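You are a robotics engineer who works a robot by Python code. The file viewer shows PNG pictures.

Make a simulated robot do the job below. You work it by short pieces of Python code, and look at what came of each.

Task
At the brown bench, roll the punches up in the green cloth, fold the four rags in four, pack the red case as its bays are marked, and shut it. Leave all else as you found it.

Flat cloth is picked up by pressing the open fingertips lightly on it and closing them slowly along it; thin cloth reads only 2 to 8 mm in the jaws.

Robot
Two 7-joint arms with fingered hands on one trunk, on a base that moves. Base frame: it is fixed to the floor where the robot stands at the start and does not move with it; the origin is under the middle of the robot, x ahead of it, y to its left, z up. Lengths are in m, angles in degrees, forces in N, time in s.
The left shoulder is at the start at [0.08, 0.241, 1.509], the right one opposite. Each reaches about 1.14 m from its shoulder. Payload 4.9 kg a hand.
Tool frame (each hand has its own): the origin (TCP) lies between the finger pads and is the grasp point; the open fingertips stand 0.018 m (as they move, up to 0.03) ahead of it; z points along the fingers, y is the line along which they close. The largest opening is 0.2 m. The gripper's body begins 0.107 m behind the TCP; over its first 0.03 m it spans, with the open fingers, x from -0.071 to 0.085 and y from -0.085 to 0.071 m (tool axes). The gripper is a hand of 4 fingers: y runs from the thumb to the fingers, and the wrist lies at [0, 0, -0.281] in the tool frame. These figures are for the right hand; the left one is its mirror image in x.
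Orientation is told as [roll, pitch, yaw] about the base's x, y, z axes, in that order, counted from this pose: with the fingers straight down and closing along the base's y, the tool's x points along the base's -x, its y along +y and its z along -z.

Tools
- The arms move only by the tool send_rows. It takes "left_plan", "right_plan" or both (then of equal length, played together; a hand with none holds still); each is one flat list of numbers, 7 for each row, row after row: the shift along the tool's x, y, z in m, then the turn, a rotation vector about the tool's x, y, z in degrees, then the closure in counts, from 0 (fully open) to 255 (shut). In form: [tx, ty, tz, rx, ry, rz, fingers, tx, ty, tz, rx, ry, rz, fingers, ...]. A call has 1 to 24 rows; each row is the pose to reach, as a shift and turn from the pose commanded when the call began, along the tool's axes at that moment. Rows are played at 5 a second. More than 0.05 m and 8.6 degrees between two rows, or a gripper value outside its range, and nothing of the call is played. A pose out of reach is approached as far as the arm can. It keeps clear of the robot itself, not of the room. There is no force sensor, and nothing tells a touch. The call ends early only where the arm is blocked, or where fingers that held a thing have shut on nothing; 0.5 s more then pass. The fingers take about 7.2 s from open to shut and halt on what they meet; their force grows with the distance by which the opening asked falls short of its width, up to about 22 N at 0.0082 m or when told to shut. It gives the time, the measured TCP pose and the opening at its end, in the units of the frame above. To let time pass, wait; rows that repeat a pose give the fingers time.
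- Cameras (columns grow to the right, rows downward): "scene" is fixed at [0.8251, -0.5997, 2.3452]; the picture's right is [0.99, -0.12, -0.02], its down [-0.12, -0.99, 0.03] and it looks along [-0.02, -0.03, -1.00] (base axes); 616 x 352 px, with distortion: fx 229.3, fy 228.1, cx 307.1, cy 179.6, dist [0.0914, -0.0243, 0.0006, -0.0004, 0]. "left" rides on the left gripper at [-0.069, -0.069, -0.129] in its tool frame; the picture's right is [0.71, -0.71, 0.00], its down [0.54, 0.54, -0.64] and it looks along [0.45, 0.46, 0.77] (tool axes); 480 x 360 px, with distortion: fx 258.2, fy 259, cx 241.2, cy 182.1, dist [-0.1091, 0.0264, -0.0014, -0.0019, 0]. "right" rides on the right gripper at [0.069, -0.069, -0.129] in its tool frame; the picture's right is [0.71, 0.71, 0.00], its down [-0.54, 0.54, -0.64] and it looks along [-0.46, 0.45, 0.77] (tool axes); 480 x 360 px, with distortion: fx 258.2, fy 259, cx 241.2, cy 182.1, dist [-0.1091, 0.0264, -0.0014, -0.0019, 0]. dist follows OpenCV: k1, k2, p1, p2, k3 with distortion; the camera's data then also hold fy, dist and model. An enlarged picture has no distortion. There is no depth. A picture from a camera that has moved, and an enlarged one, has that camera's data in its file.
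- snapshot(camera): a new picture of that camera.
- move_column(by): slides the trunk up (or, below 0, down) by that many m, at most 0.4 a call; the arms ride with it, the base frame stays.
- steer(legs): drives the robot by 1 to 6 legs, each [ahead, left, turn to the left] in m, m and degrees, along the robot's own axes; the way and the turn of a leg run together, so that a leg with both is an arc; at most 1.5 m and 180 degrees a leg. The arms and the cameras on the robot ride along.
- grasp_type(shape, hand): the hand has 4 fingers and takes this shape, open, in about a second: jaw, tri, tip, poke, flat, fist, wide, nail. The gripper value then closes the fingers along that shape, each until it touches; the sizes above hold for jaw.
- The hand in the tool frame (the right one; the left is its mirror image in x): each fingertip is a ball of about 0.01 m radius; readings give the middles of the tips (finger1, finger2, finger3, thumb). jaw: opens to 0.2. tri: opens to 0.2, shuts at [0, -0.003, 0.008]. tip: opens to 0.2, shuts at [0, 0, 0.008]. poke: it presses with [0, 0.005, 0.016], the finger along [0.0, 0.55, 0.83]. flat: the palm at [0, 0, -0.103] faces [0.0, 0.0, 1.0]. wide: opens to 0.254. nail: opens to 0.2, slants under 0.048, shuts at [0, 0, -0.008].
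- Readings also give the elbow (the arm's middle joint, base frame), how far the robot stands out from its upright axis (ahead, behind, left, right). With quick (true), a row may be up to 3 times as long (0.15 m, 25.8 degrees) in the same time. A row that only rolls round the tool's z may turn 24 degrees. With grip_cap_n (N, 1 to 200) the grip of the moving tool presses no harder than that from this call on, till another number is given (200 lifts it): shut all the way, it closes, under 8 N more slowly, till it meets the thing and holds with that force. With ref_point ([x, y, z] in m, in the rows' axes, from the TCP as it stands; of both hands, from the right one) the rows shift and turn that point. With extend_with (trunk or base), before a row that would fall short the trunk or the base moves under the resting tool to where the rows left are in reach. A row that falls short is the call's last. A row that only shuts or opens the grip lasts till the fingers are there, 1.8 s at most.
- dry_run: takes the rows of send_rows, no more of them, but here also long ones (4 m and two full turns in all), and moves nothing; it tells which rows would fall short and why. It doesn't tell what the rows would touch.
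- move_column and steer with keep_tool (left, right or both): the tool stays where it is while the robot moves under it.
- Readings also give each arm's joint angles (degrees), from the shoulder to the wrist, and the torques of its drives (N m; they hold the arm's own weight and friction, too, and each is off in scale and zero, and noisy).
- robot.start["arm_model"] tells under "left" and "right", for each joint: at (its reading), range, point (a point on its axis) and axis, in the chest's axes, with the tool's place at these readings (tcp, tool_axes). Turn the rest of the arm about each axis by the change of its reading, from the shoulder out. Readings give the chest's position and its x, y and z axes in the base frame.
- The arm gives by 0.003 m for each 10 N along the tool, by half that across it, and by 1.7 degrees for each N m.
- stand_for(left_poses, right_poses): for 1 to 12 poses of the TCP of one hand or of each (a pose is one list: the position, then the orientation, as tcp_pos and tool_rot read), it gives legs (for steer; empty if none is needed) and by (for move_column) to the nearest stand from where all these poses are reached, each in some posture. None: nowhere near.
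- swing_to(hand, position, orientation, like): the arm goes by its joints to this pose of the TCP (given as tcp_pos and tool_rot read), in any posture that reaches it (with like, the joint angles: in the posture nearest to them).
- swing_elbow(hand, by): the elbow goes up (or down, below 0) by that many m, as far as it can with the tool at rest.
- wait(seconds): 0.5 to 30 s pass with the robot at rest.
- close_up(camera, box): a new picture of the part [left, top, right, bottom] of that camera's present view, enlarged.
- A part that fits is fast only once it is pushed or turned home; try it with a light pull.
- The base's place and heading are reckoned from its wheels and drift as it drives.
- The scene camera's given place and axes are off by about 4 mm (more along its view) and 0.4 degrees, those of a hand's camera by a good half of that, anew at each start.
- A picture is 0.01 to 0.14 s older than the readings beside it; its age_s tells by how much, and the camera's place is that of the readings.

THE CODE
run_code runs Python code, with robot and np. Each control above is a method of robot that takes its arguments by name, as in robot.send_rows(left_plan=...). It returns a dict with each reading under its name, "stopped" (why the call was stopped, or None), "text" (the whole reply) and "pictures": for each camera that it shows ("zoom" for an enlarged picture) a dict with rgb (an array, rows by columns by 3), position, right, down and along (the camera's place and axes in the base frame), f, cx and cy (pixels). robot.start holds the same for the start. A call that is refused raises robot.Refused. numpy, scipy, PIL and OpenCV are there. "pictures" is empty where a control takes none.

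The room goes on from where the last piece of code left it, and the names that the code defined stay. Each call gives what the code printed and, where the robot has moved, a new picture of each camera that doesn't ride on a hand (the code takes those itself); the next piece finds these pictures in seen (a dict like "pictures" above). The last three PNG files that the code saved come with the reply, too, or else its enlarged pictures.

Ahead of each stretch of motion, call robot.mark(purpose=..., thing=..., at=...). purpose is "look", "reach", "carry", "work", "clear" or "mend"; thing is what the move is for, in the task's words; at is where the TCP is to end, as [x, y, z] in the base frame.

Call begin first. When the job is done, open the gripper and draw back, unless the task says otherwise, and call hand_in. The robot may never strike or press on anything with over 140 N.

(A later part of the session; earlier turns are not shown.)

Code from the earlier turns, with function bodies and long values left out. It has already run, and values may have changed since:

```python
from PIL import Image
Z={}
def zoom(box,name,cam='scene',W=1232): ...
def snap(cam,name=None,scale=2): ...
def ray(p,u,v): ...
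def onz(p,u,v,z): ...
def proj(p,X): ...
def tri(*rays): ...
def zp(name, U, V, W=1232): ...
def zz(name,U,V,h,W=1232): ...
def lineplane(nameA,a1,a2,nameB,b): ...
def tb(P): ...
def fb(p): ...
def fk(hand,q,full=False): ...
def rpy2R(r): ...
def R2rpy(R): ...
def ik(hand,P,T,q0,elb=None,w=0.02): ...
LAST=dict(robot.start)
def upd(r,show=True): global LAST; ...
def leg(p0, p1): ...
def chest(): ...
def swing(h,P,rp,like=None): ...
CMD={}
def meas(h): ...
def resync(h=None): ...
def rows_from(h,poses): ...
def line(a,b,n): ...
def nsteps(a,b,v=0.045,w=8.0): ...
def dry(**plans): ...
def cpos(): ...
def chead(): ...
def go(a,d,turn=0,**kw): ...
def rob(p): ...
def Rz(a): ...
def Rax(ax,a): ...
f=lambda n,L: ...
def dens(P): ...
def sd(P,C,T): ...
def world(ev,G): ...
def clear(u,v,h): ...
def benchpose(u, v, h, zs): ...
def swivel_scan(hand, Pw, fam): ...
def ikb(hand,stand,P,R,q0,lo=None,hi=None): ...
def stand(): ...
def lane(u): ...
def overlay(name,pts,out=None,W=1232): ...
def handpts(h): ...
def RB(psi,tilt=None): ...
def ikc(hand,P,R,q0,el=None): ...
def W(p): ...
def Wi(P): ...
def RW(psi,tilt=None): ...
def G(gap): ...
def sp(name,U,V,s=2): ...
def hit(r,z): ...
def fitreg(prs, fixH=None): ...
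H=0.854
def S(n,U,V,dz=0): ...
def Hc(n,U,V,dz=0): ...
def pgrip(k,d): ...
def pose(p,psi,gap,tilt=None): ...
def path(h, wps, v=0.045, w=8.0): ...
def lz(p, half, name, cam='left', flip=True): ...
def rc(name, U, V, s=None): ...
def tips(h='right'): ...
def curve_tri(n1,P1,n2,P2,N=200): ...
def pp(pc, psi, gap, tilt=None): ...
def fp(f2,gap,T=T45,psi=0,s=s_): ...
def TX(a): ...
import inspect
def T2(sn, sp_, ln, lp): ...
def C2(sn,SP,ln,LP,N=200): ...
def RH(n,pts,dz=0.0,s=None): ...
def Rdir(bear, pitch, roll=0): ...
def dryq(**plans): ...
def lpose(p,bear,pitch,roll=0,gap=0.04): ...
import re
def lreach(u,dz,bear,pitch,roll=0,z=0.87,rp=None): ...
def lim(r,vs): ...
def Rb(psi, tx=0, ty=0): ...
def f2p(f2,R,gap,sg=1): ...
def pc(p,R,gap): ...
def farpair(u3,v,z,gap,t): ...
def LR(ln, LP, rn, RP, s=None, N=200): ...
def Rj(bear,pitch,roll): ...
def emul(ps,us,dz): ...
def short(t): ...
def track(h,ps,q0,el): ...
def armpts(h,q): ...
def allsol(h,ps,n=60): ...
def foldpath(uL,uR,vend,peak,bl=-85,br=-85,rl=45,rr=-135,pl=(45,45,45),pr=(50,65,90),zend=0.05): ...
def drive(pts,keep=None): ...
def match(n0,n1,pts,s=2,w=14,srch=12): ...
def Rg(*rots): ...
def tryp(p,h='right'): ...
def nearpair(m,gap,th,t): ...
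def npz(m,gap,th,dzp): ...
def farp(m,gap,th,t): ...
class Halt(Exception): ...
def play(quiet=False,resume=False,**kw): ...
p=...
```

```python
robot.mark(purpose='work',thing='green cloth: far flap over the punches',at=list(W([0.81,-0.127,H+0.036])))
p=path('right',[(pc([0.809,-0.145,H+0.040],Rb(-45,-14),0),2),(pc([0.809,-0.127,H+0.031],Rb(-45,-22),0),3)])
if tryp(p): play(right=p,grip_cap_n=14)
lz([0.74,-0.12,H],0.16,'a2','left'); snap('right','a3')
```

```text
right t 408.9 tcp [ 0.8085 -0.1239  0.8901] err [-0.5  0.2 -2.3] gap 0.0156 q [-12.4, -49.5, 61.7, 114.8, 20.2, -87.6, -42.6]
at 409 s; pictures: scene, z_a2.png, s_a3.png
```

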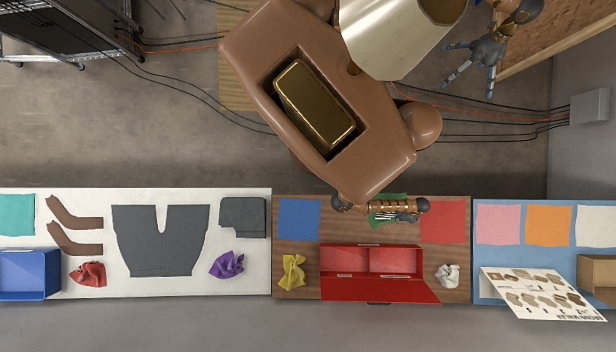

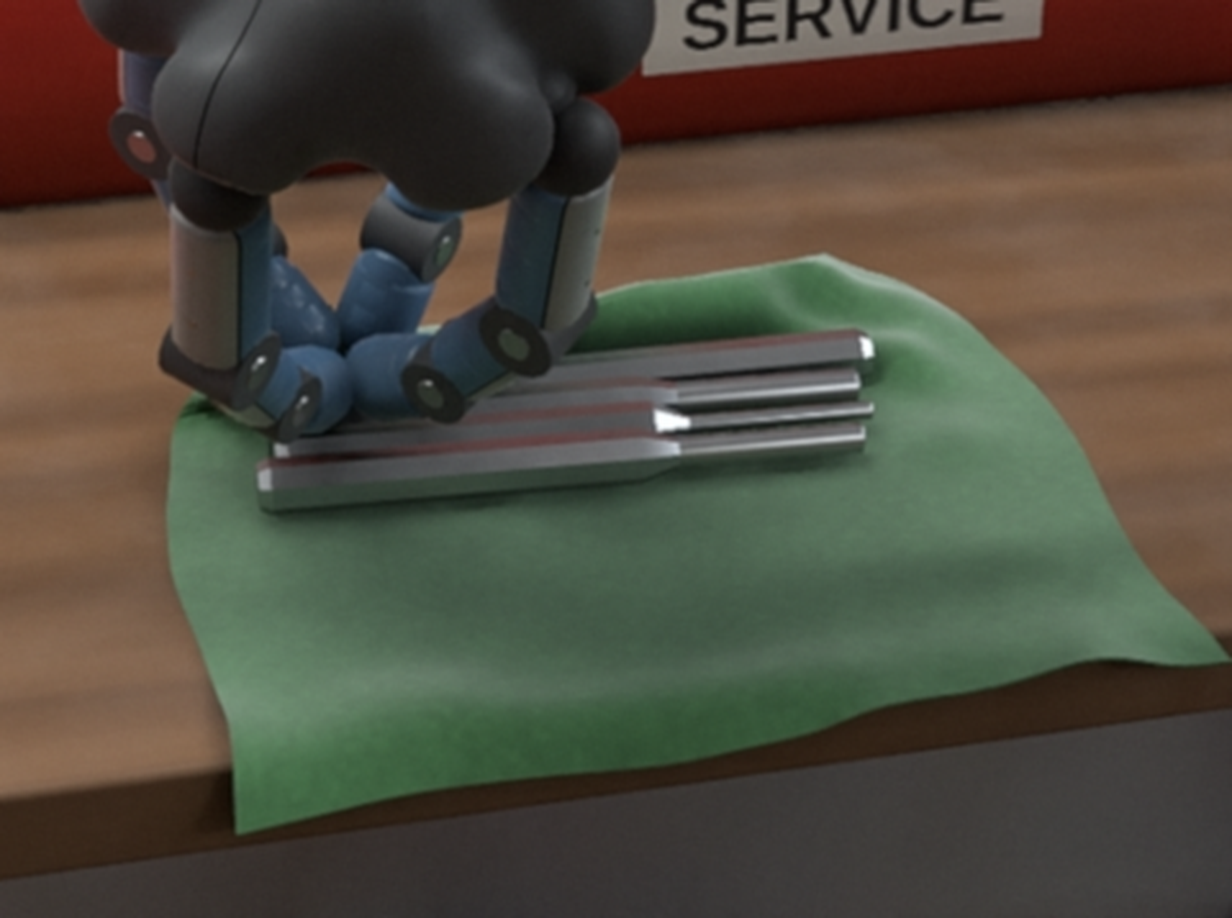

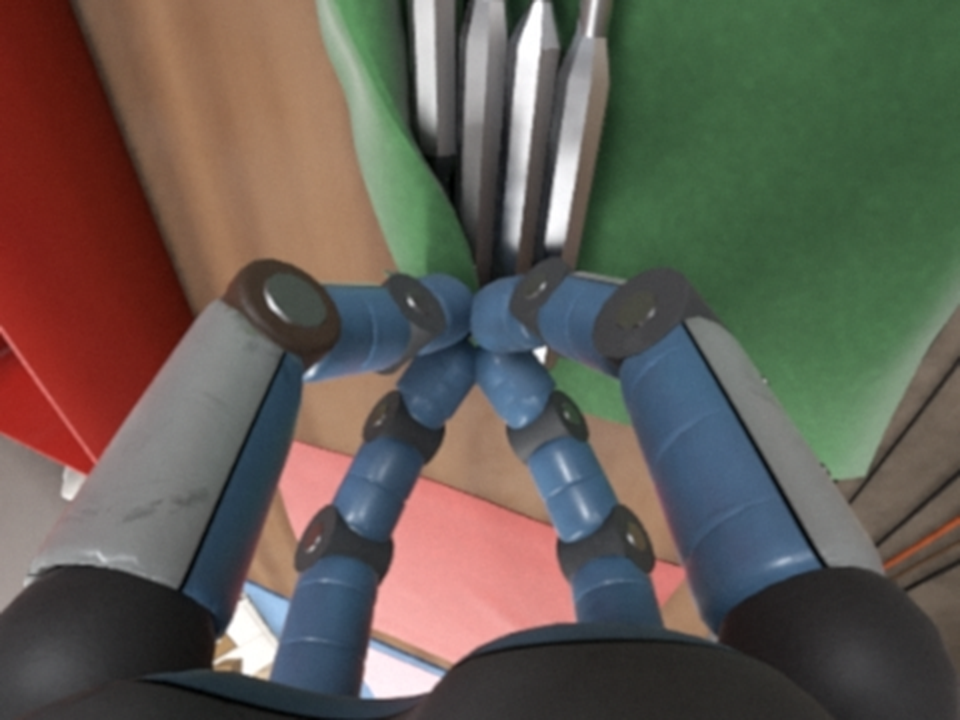

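```python
robot.mark(purpose='clear',thing='green cloth: let go of the far flap',at=list(W([0.77,-0.11,H+0.085])))
p=path('right',[(farp([0.809,-0.130,H+0.032],0.012,0,-15),3),(farp([0.807,-0.116,H+0.029],0.032,0,-6),4),(farp([0.80,-0.106,H+0.04],0.045,0,0),2),(farp([0.77,-0.125,H+0.08],0.055,0,0),3)])
if tryp(p): play(right=p,resume=True)
lz([0.74,-0.12,H],0.16,'a2','left'); snap('right','a3')
```

```text
right t 411.9 tcp [ 0.7698 -0.0995  0.94  ] err [-0.2 -0.7 -2. ] gap 0.0543 q [-8.1, -52.5, 72.3, 116.1, 49.1, -92.9, -53.8]
at 412 s; pictures: scene, z_a2.png, s_a3.png
```

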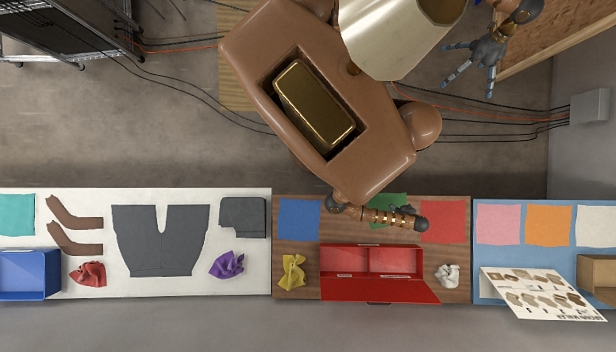

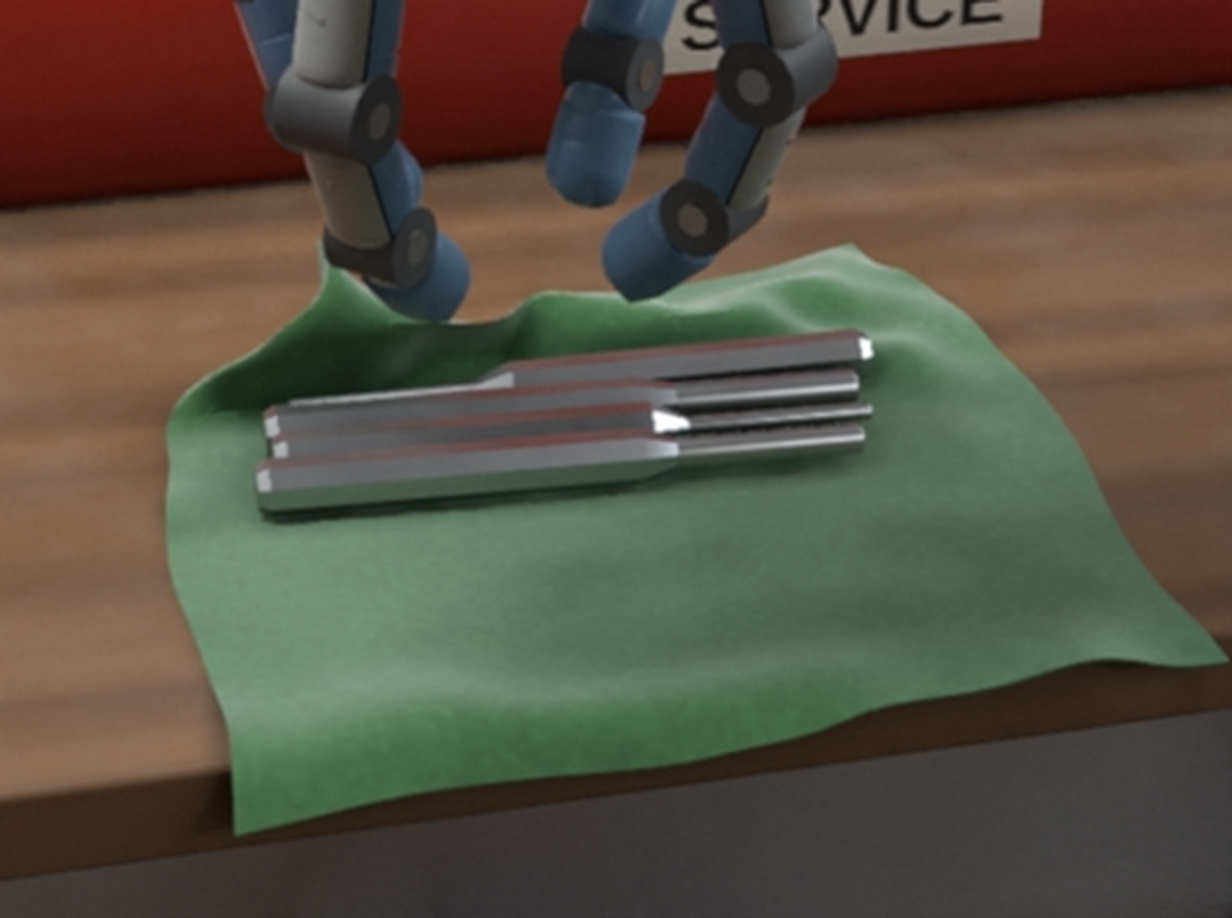

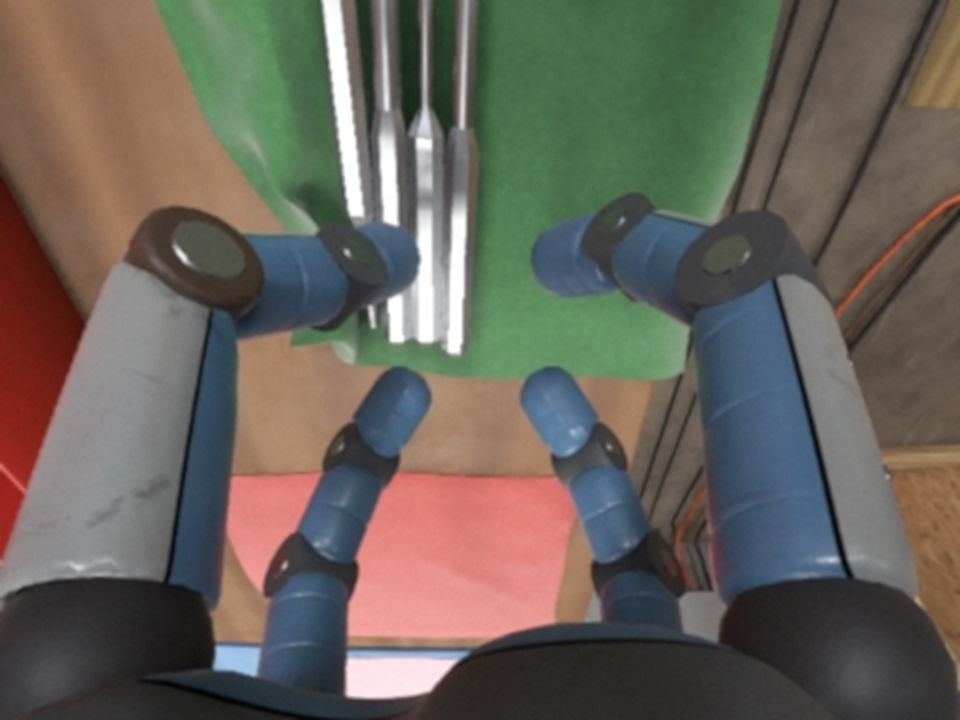

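```python
RH('a3',[(455,353,0.008),(427,342,0.008),(397,342,0.008),(373,328,0.008),(462,130,0.008),(426,135,0.008),(388,120,0.008),(357,215,0.008),(335,10,0.008),(465,10,0.008),(292,345,0.03),(160,5,0.01),(215,135,0.01),(290,205,0.02),(355,365,0.002),(680,378,-0.01),(780,5,0.0)],s=2)
z=robot.close_up(camera='right',box=[60,0,400,255])['pictures']['zoom'];Z['r1']=z;Image.fromarray(z['rgb']).resize((1232,924),Image.LANCZOS).save('z_r1.png')
lz([0.74,-0.12,H],0.2,'a1','scene');
```

```text
(455, 353, 0.008) [ 0.8352 -0.1134]
(427, 342, 0.008) [ 0.8281 -0.1273]
(397, 342, 0.008) [ 0.828  -0.1425]
(373, 328, 0.008) [ 0.8193 -0.1535]
(462, 130, 0.008) [ 0.7259 -0.1069]
(426, 135, 0.008) [ 0.7277 -0.1209]
(388, 120, 0.008) [ 0.7219 -0.135 ]
(357, 215, 0.008) [ 0.7603 -0.1525]
(335, 10, 0.008) [ 0.6847 -0.1495]
(465, 10, 0.008) [ 0.6855 -0.1048]
(292, 345, 0.03) [ 0.8128 -0.1864]
(160, 5, 0.01) [ 0.6805 -0.2098]
(215, 135, 0.01) [ 0.725  -0.2033]
(290, 205, 0.02) [ 0.7504 -0.1757]
(355, 365, 0.002) [ 0.8481 -0.1683]
(680, 378, -0.01) [0.8684 0.0171]
(780, 5, 0.0) [0.6812 0.0089]
at 412 s; pictures: z_r1.png, z_a1.png
```

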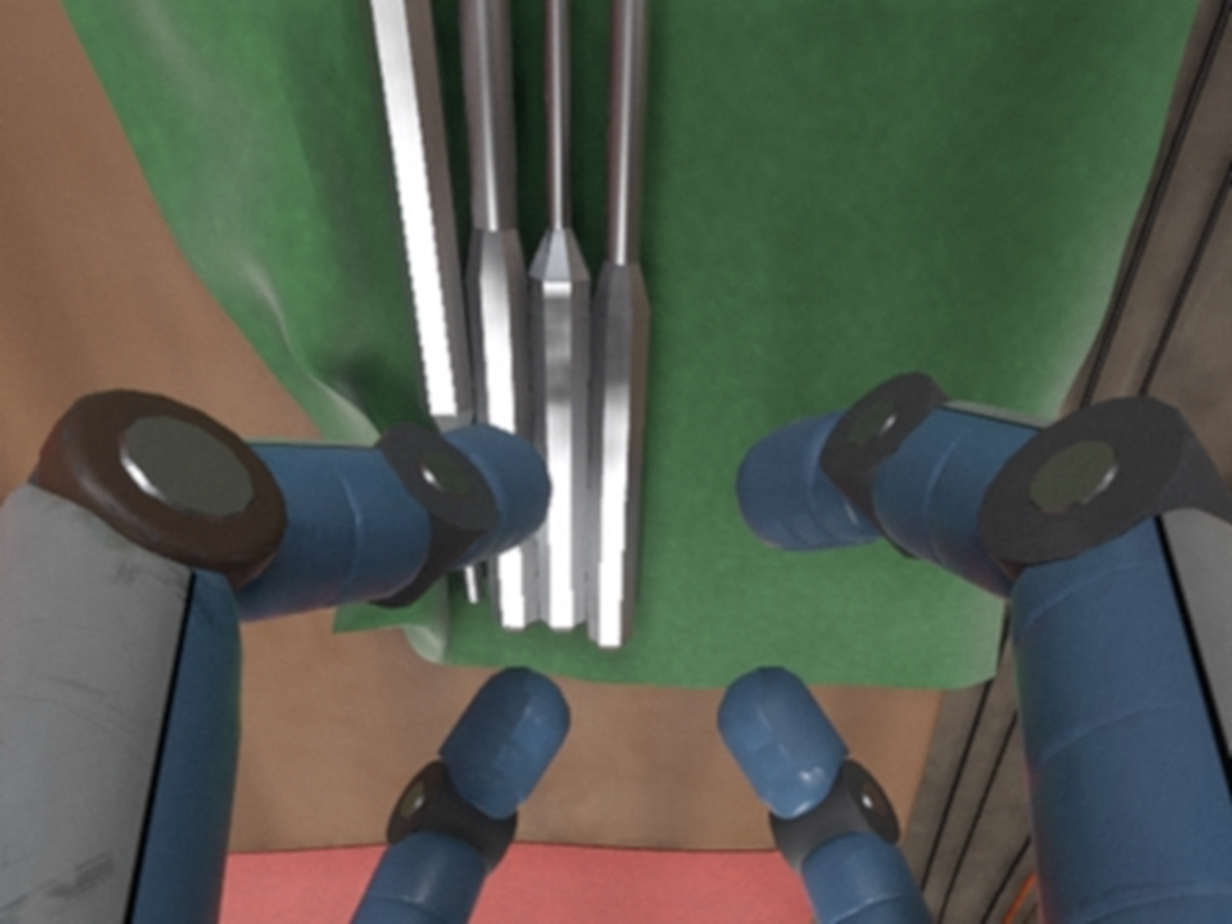

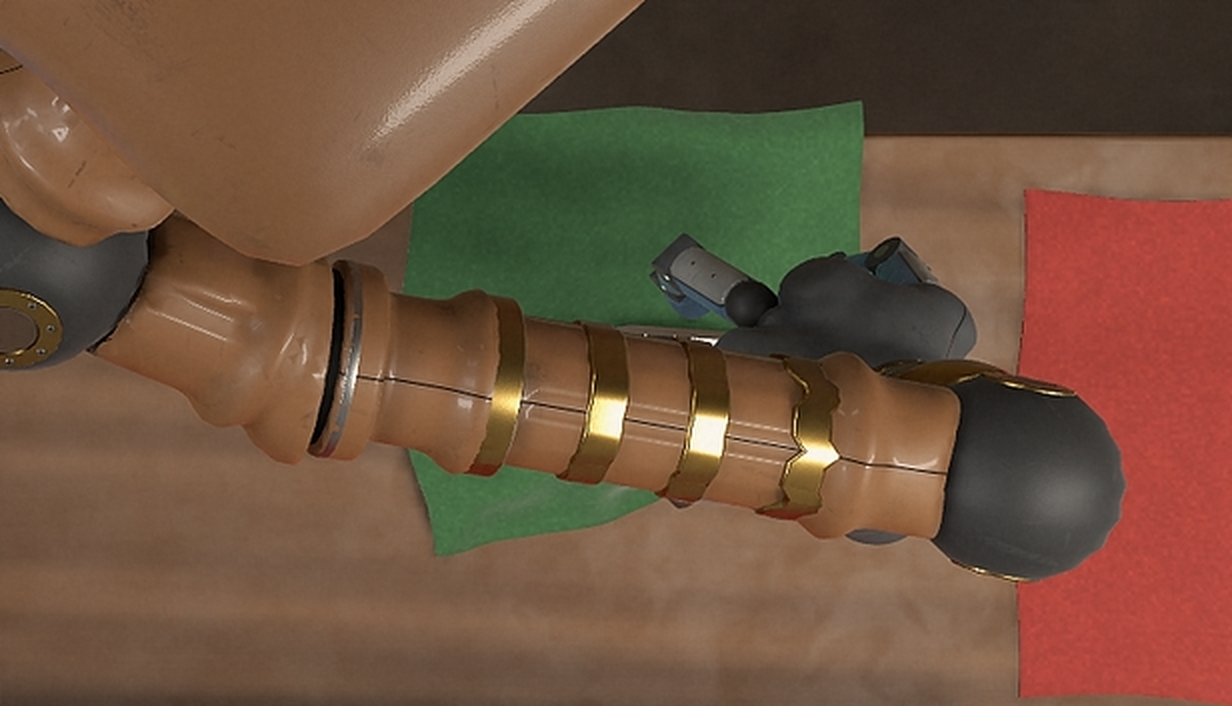

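```python
robot.mark(purpose='work',thing='punches: slide the row to the middle of the green cloth',at=list(W([0.725,-0.10,0.877])))
p=path('right',[(pc([0.74,-0.112,H+0.05],Rb(-47),0.085),5),(pc([0.725,-0.127,H+0.03],Rb(-47),0.104),3),(pc([0.725,-0.130,0.869],Rb(-47),0.106),3),(pc([0.725,-0.124,0.869],Rb(-46),0.089),3),(pc([0.725,-0.101,0.869],Rb(-44),0.089),5)])
if tryp(p): play(right=p,grip_cap_n=6)
tips();lz([0.74,-0.12,H],0.16,'a2','left'); snap('right','a3');lz([0.74,-0.12,H],0.2,'a1','scene');
```

```text
STOPPED: stopped in row 16 (right hand): the held thing left the tool; the commanded pose is now the measured one
stopped in row 16 (right hand): the held thing left the tool; the commanded pose is now the measured one
Traceback (most recent call last):
  File "code162", line 3, in <module>
    if tryp(p): play(right=p,grip_cap_n=6)
                ~~~~^^^^^^^^^^^^^^^^^^^^^^
  File "code155", line 15, in play
    raise Halt(r['stopped'])
Halt: stopped in row 16 (right hand): the held thing left the tool; the commanded pose is now the measured one
at 416 s; pictures: scene
```

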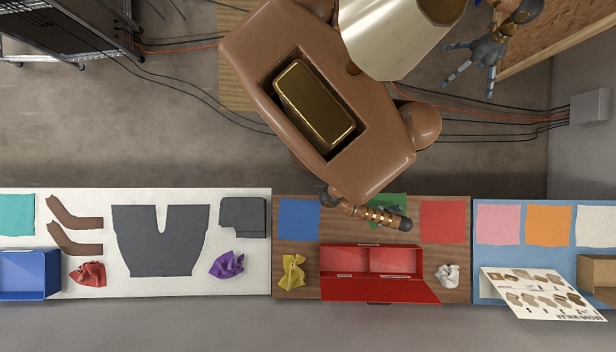

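```python
tips();print(Wi(CMD['right'][0]));lz([0.74,-0.12,H],0.16,'a2','left'); snap('right','a3');lz([0.74,-0.12,H],0.2,'a1','scene');
```

```text
t 415.8 gap 0.0891 z 0.8758 err 0.0 f2 [-0.4 53.2  8. ] th [  0.  -54.    7.8] bottoms [5.8 6. ] spare [54. -1.  8.]
[ 0.7242 -0.1179  0.8758]
at 417 s; pictures: z_a2.png, s_a3.png, z_a1.png
```

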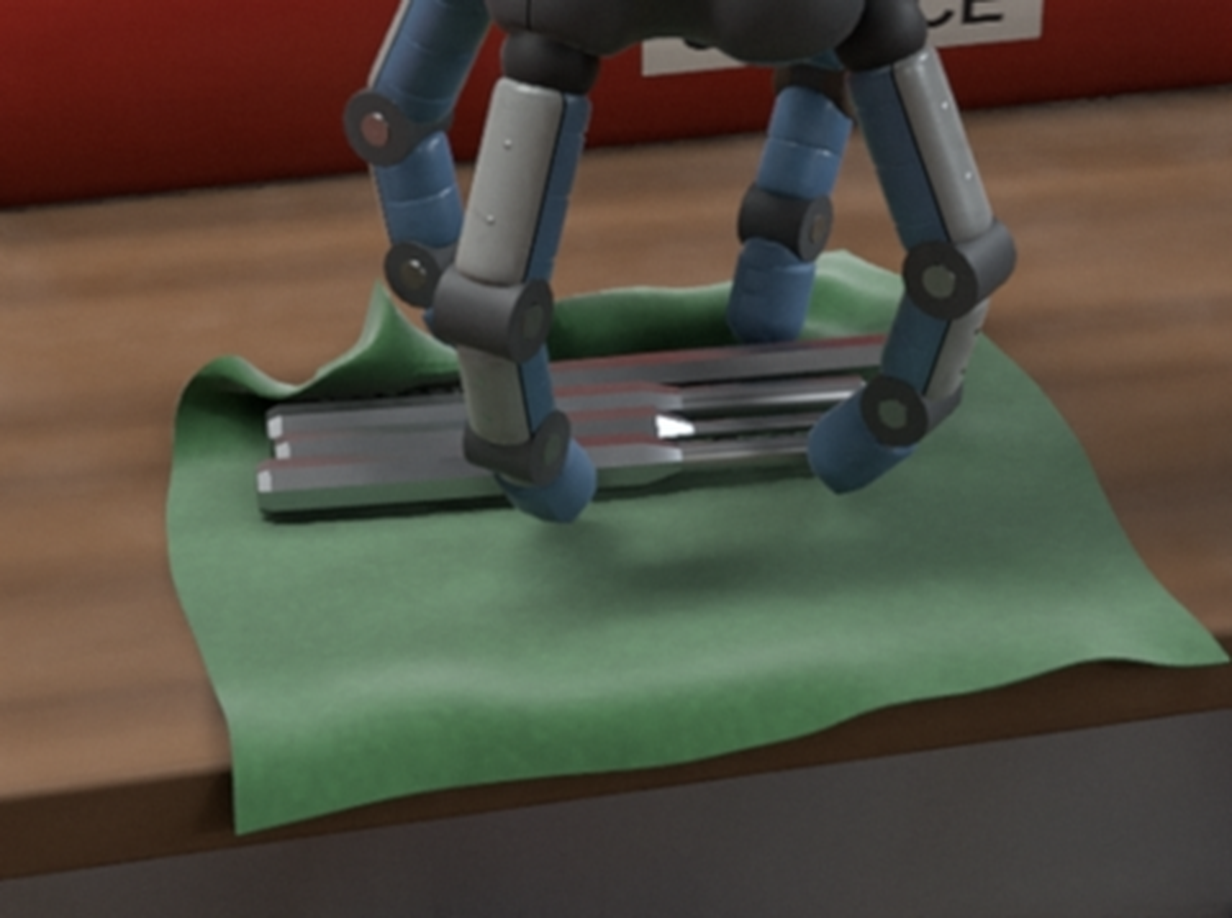

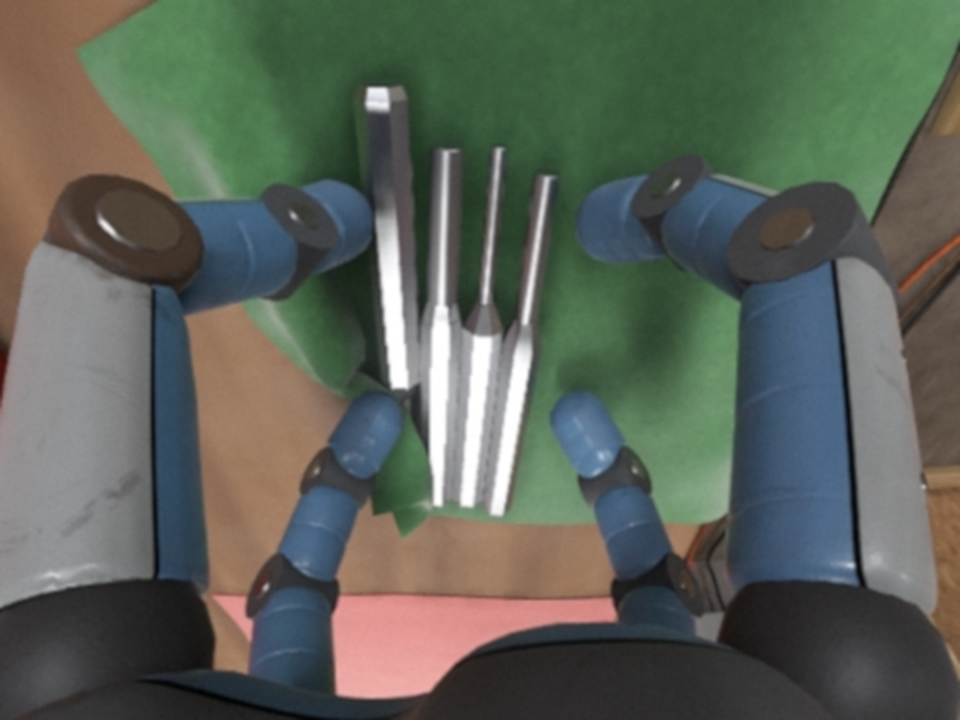

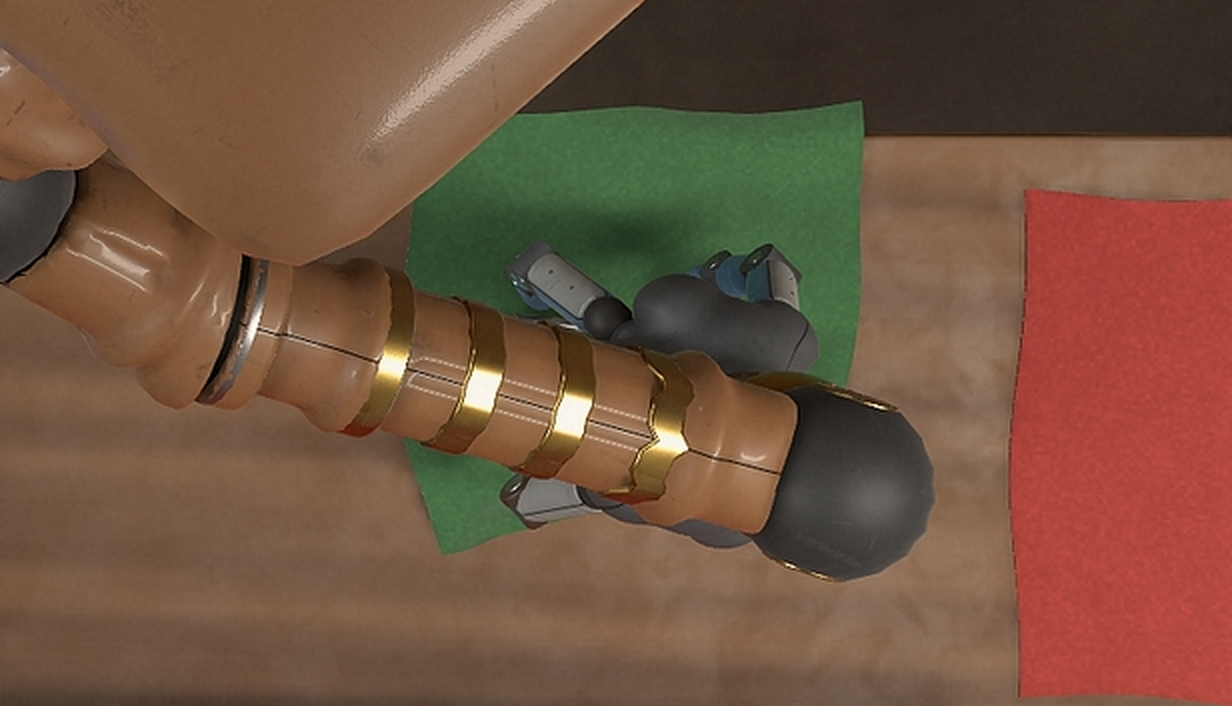

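```python
RH('a3',[(380,92,0.008),(447,152,0.008),(499,150,0.008),(547,177,0.008),(80,50,0.004),(400,390,0.008),(498,513,0.008)],s=2)
p=path('right',[(pc([0.726,-0.094,0.869],Rb(-44),0.089),6)])
if tryp(p): play(right=p,resume=True)
tips();lz([0.74,-0.12,H],0.16,'a2','left'); snap('right','a3')
```

```text
(380, 92, 0.008) [ 0.6532 -0.1429]
(447, 152, 0.008) [ 0.6688 -0.1266]
(499, 150, 0.008) [ 0.6684 -0.1125]
(547, 177, 0.008) [ 0.6759 -0.0991]
(80, 50, 0.004) [ 0.6399 -0.2216]
(400, 390, 0.008) [ 0.7563 -0.1492]
(498, 513, 0.008) [ 0.837  -0.1115]
right t 418.1 tcp [ 0.7257 -0.0936  0.8774] err [-0.2  0.4  0.4] gap 0.0882 q [-0.6, -51.8, 64.1, 113.1, 45.3, -85.5, -59.4]
  t 418.1 gap 0.0882 z 0.8774 err 0.4 f2 [-0.4 53.2  8. ] th [  0.  -54.    7.8] bottoms [7.4 7.6] spare [54. -1.  8.]
at 418 s; pictures: scene, z_a2.png, s_a3.png
```

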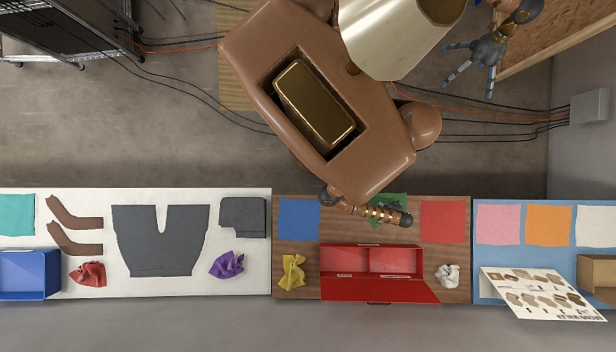

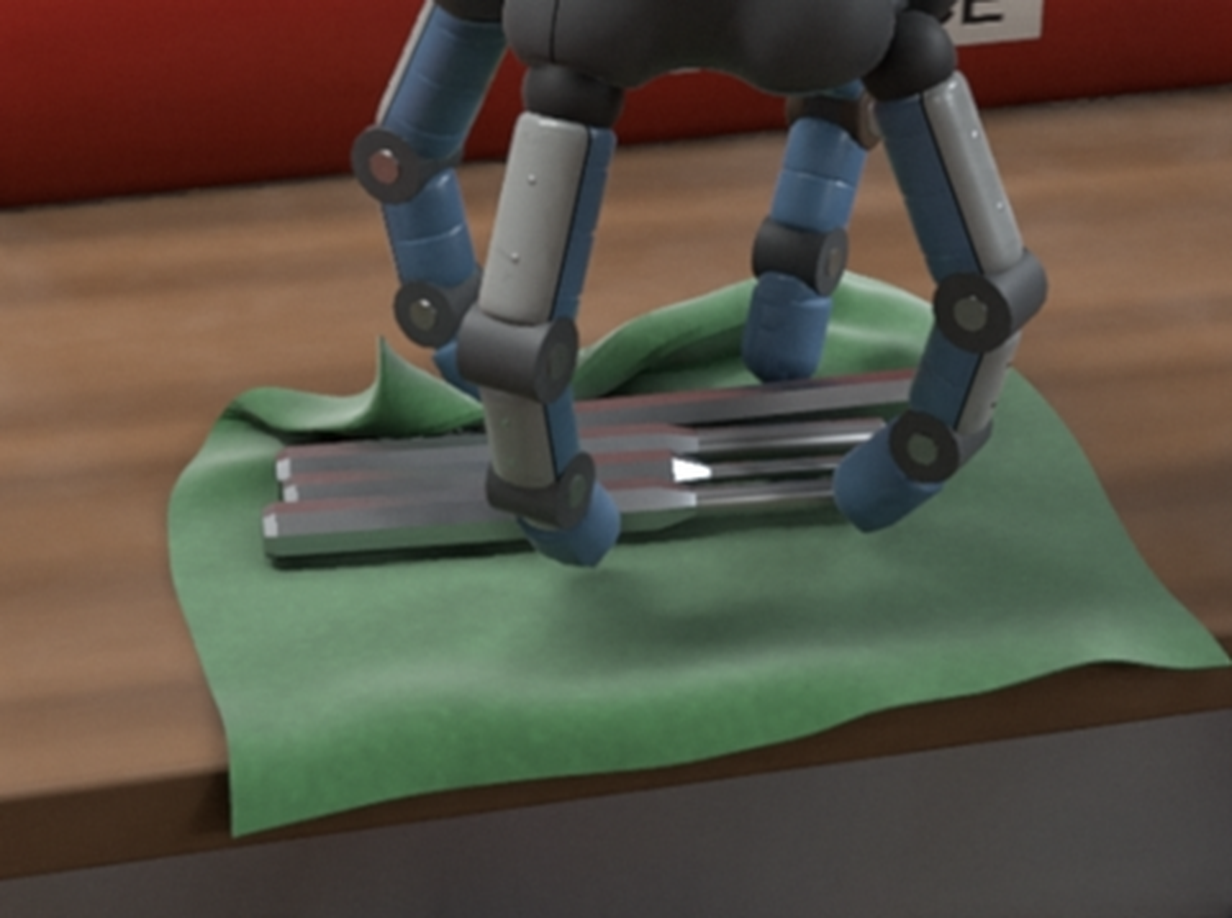

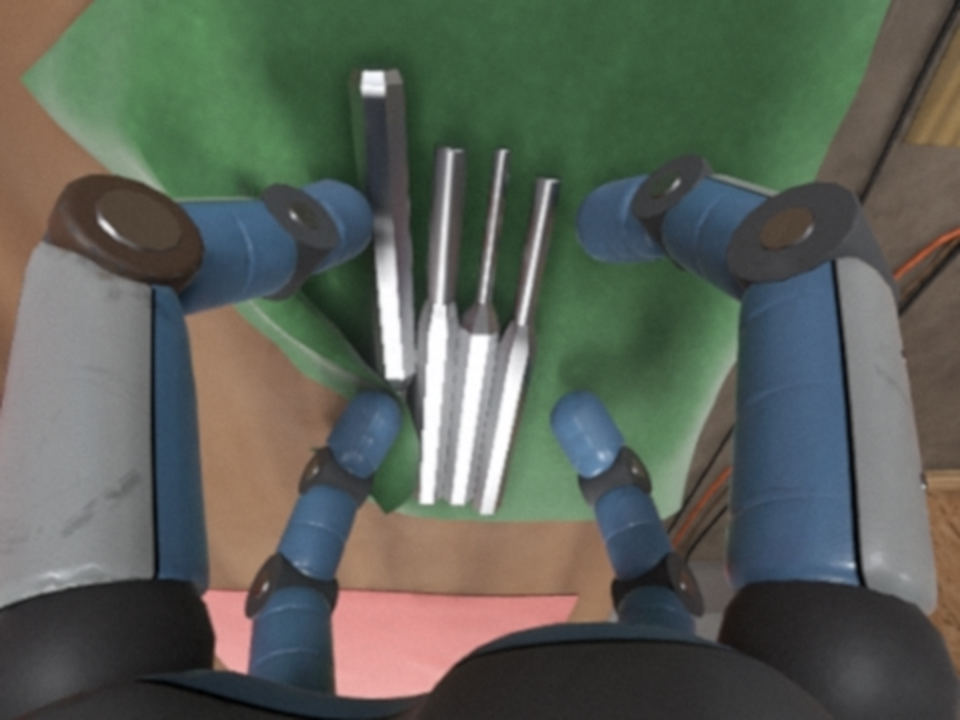

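```python
RH('a3',[(375,75,0.008),(451,150,0.008),(502,152,0.008),(548,180,0.008),(24,78,0.004),(398,382,0.008),(488,511,0.008),(458,502,0.008),(427,502,0.008),(885,5,0.003),(665,515,0.0)],s=2)
lz([0.74,-0.08,H],0.22,'a2','left');lz([0.74,-0.12,H],0.2,'a1','scene');
```

```text
(375, 75, 0.008) [ 0.6516 -0.1214]
(451, 150, 0.008) [ 0.6705 -0.1025]
(502, 152, 0.008) [ 0.6708 -0.0886]
(548, 180, 0.008) [ 0.6784 -0.0752]
(24, 78, 0.004) [ 0.6505 -0.2185]
(398, 382, 0.008) [ 0.7556 -0.1243]
(488, 511, 0.008) [ 0.8389 -0.0887]
(458, 502, 0.008) [ 0.8316 -0.103 ]
(427, 502, 0.008) [ 0.8318 -0.1177]
(885, 5, 0.003) [0.6307 0.0083]
(665, 515, 0.0) [0.8555 0.0052]
at 418 s; pictures: z_a2.png, z_a1.png
```

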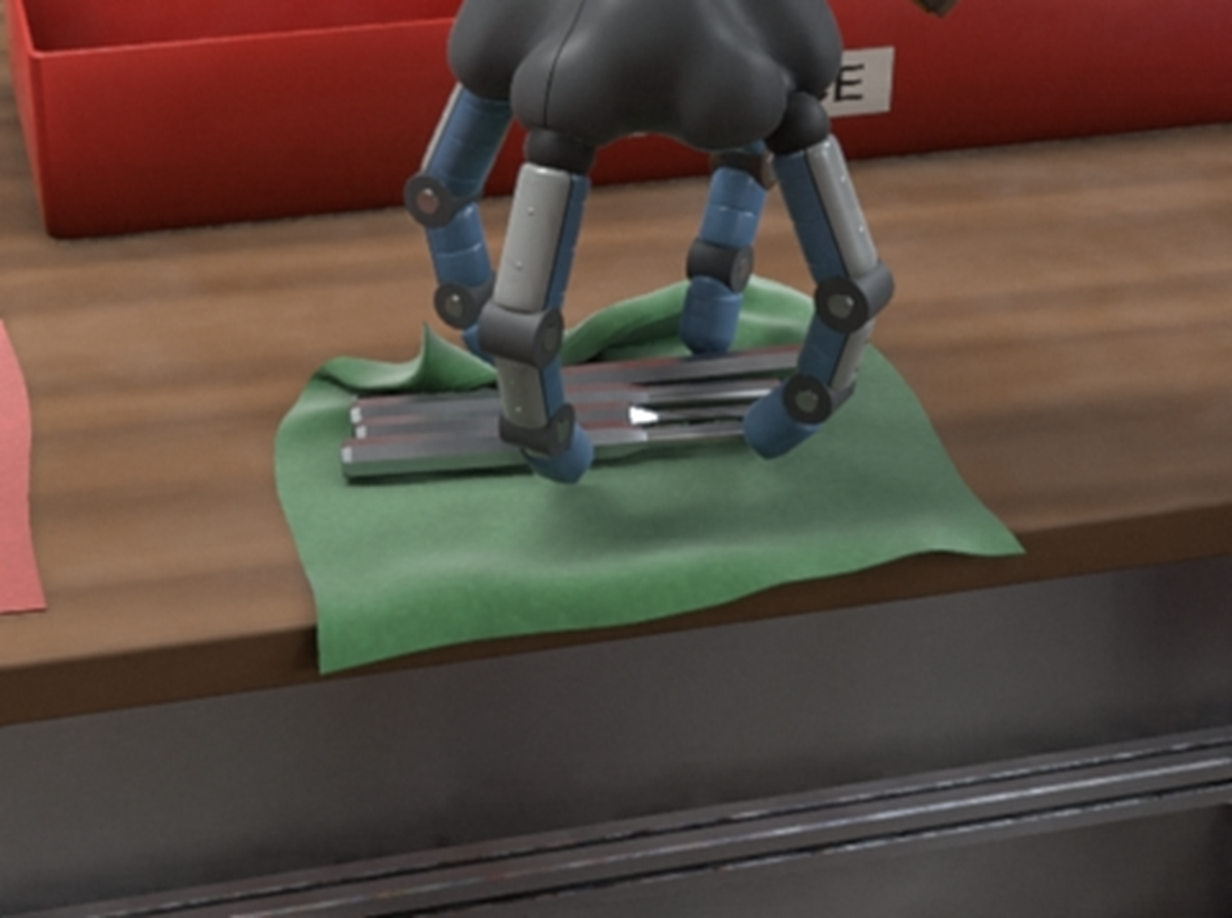

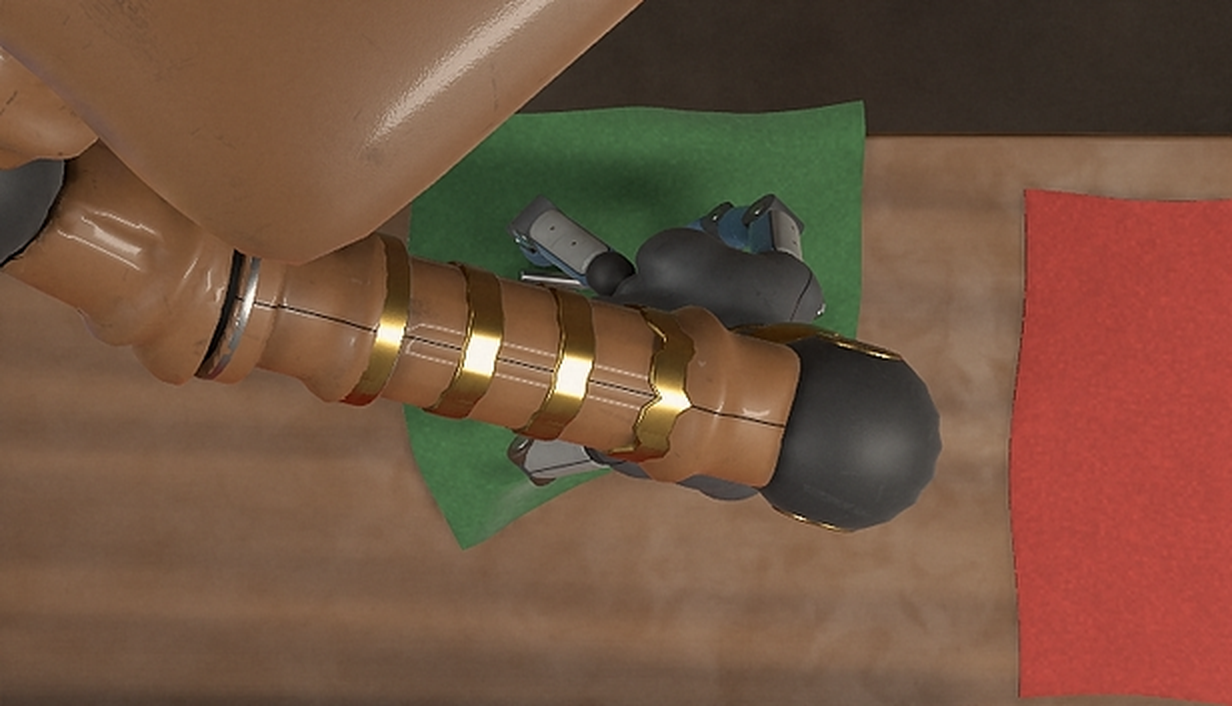

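```python
robot.mark(purpose='work',thing='green cloth: draw its near edge over the bench edge',at=list(W([0.724,-0.072,0.872])))
Rt=lambda th,t:Rg(('z',th),('x',t),('z',-45))
p=path('right',[(pc([0.726,-0.094,0.868],Rt(7,0),0.089),3),(pc([0.726,-0.094,0.8635],Rt(7,-6),0.089),3),(pc([0.724,-0.072,0.8635],Rt(5,-6),0.089),7)])
if tryp(p): play(right=p,resume=True)
tips();lz([0.74,-0.08,H],0.17,'a2','left'); snap('right','a3')
```

```text
right t 421.3 tcp [ 0.7238 -0.0721  0.8735] err [-0.3 -0.9  2. ] gap 0.0891 q [1.8, -52.5, 57.5, 118.4, 36.3, -83.7, -57.4]
  t 421.3 gap 0.0891 z 0.8735 err 2.0 f2 [ 0.2 55.5  8.5] th [  0.  -54.    7.8] bottoms [3.  3.7] spare [52.  0.  8.]
at 421 s; pictures: scene, z_a2.png, s_a3.png
```

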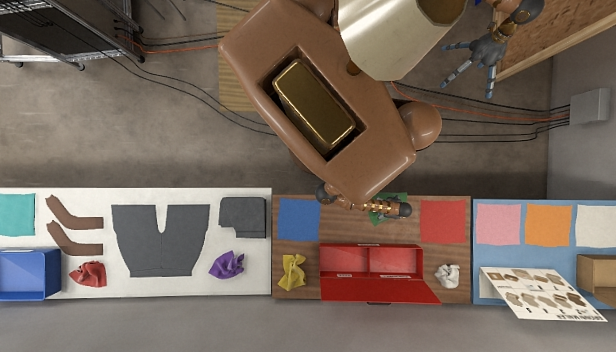

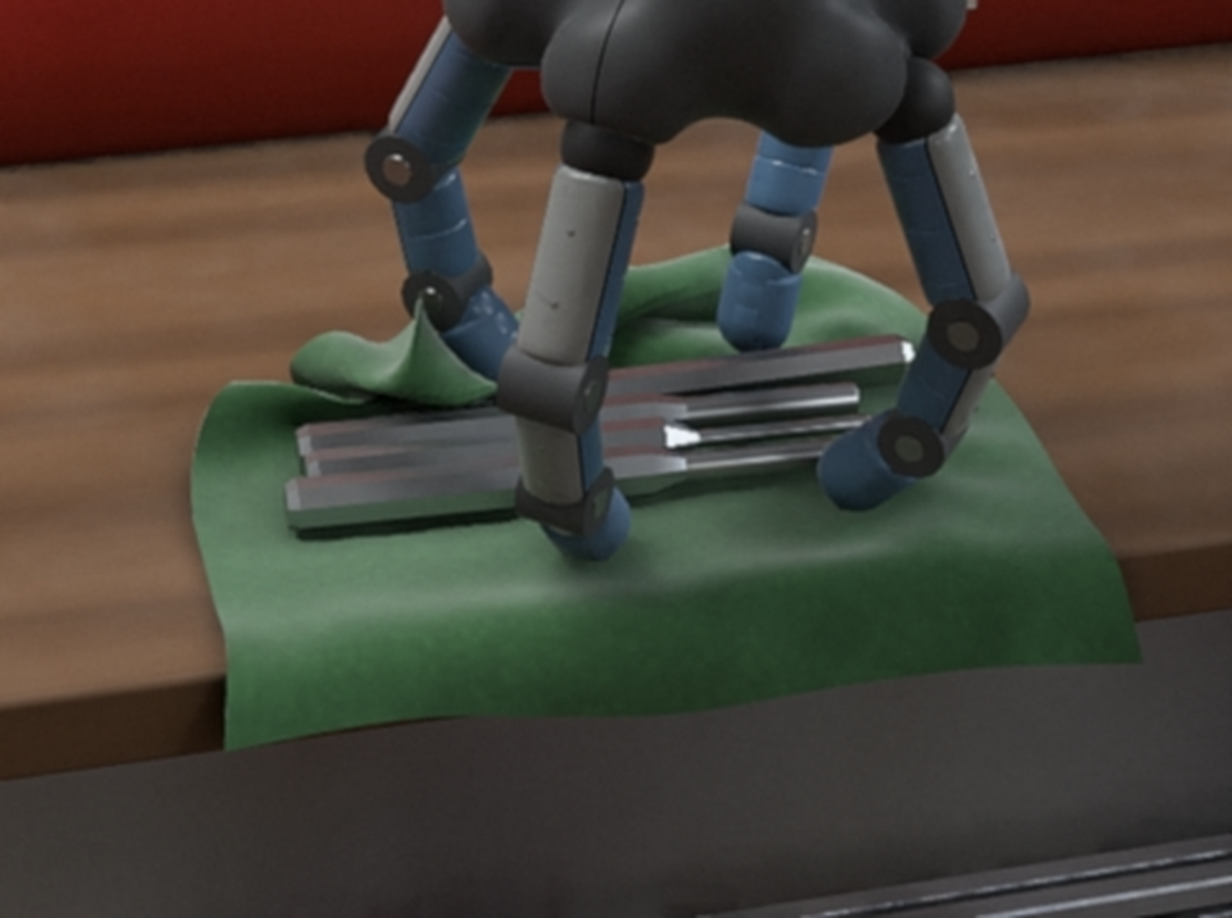

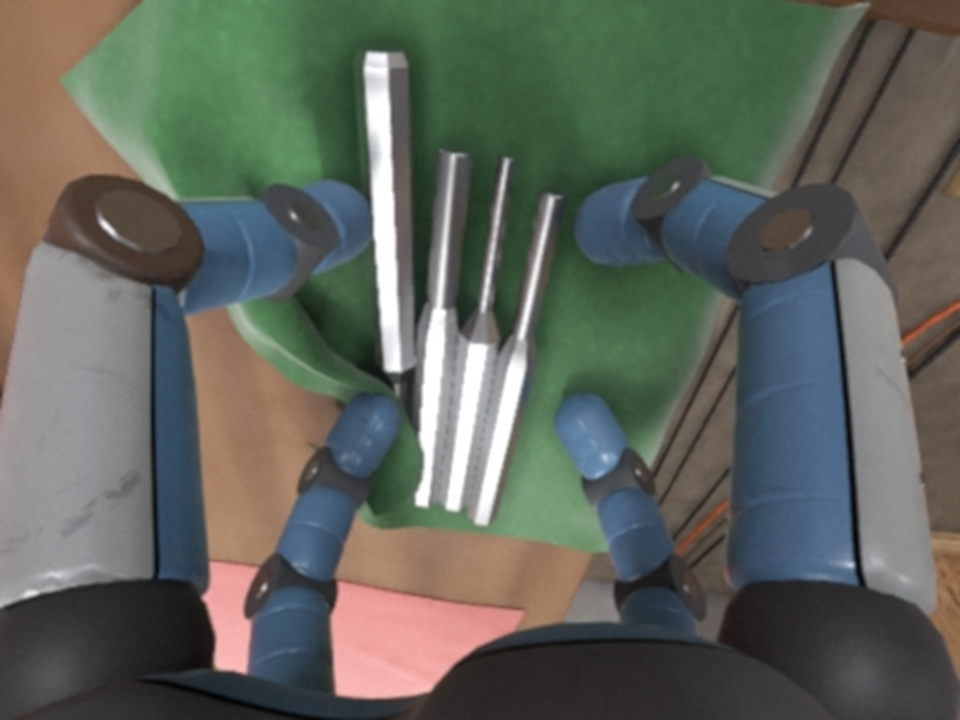

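```python
robot.mark(purpose='reach',thing='green cloth: far flap, -u corner',at=list(W([0.69,-0.16,H+0.065])))
p=path('right',[(pc([0.724,-0.075,0.878],Rt(5,-4),0.098),3),(pc([0.72,-0.085,H+0.055],Rt(3,0),0.09),3),(pc([0.695,-0.15,H+0.06],Rt(0,6),0.068),5)])
if tryp(p): play(right=p,resume=True)
lz([0.74,-0.10,H],0.16,'a2','left'); snap('right','a3');lz([0.74,-0.12,H],0.2,'a1','scene');
```

```text
right t 424.0 tcp [ 0.6948 -0.1508  0.9215] err [-0.2  0.1 -0.5] gap 0.0735 q [-1.4, -52.6, 75.9, 107.3, 56.2, -92.3, -69.5]
at 424 s; pictures: scene, z_a2.png, s_a3.png, z_a1.png
```

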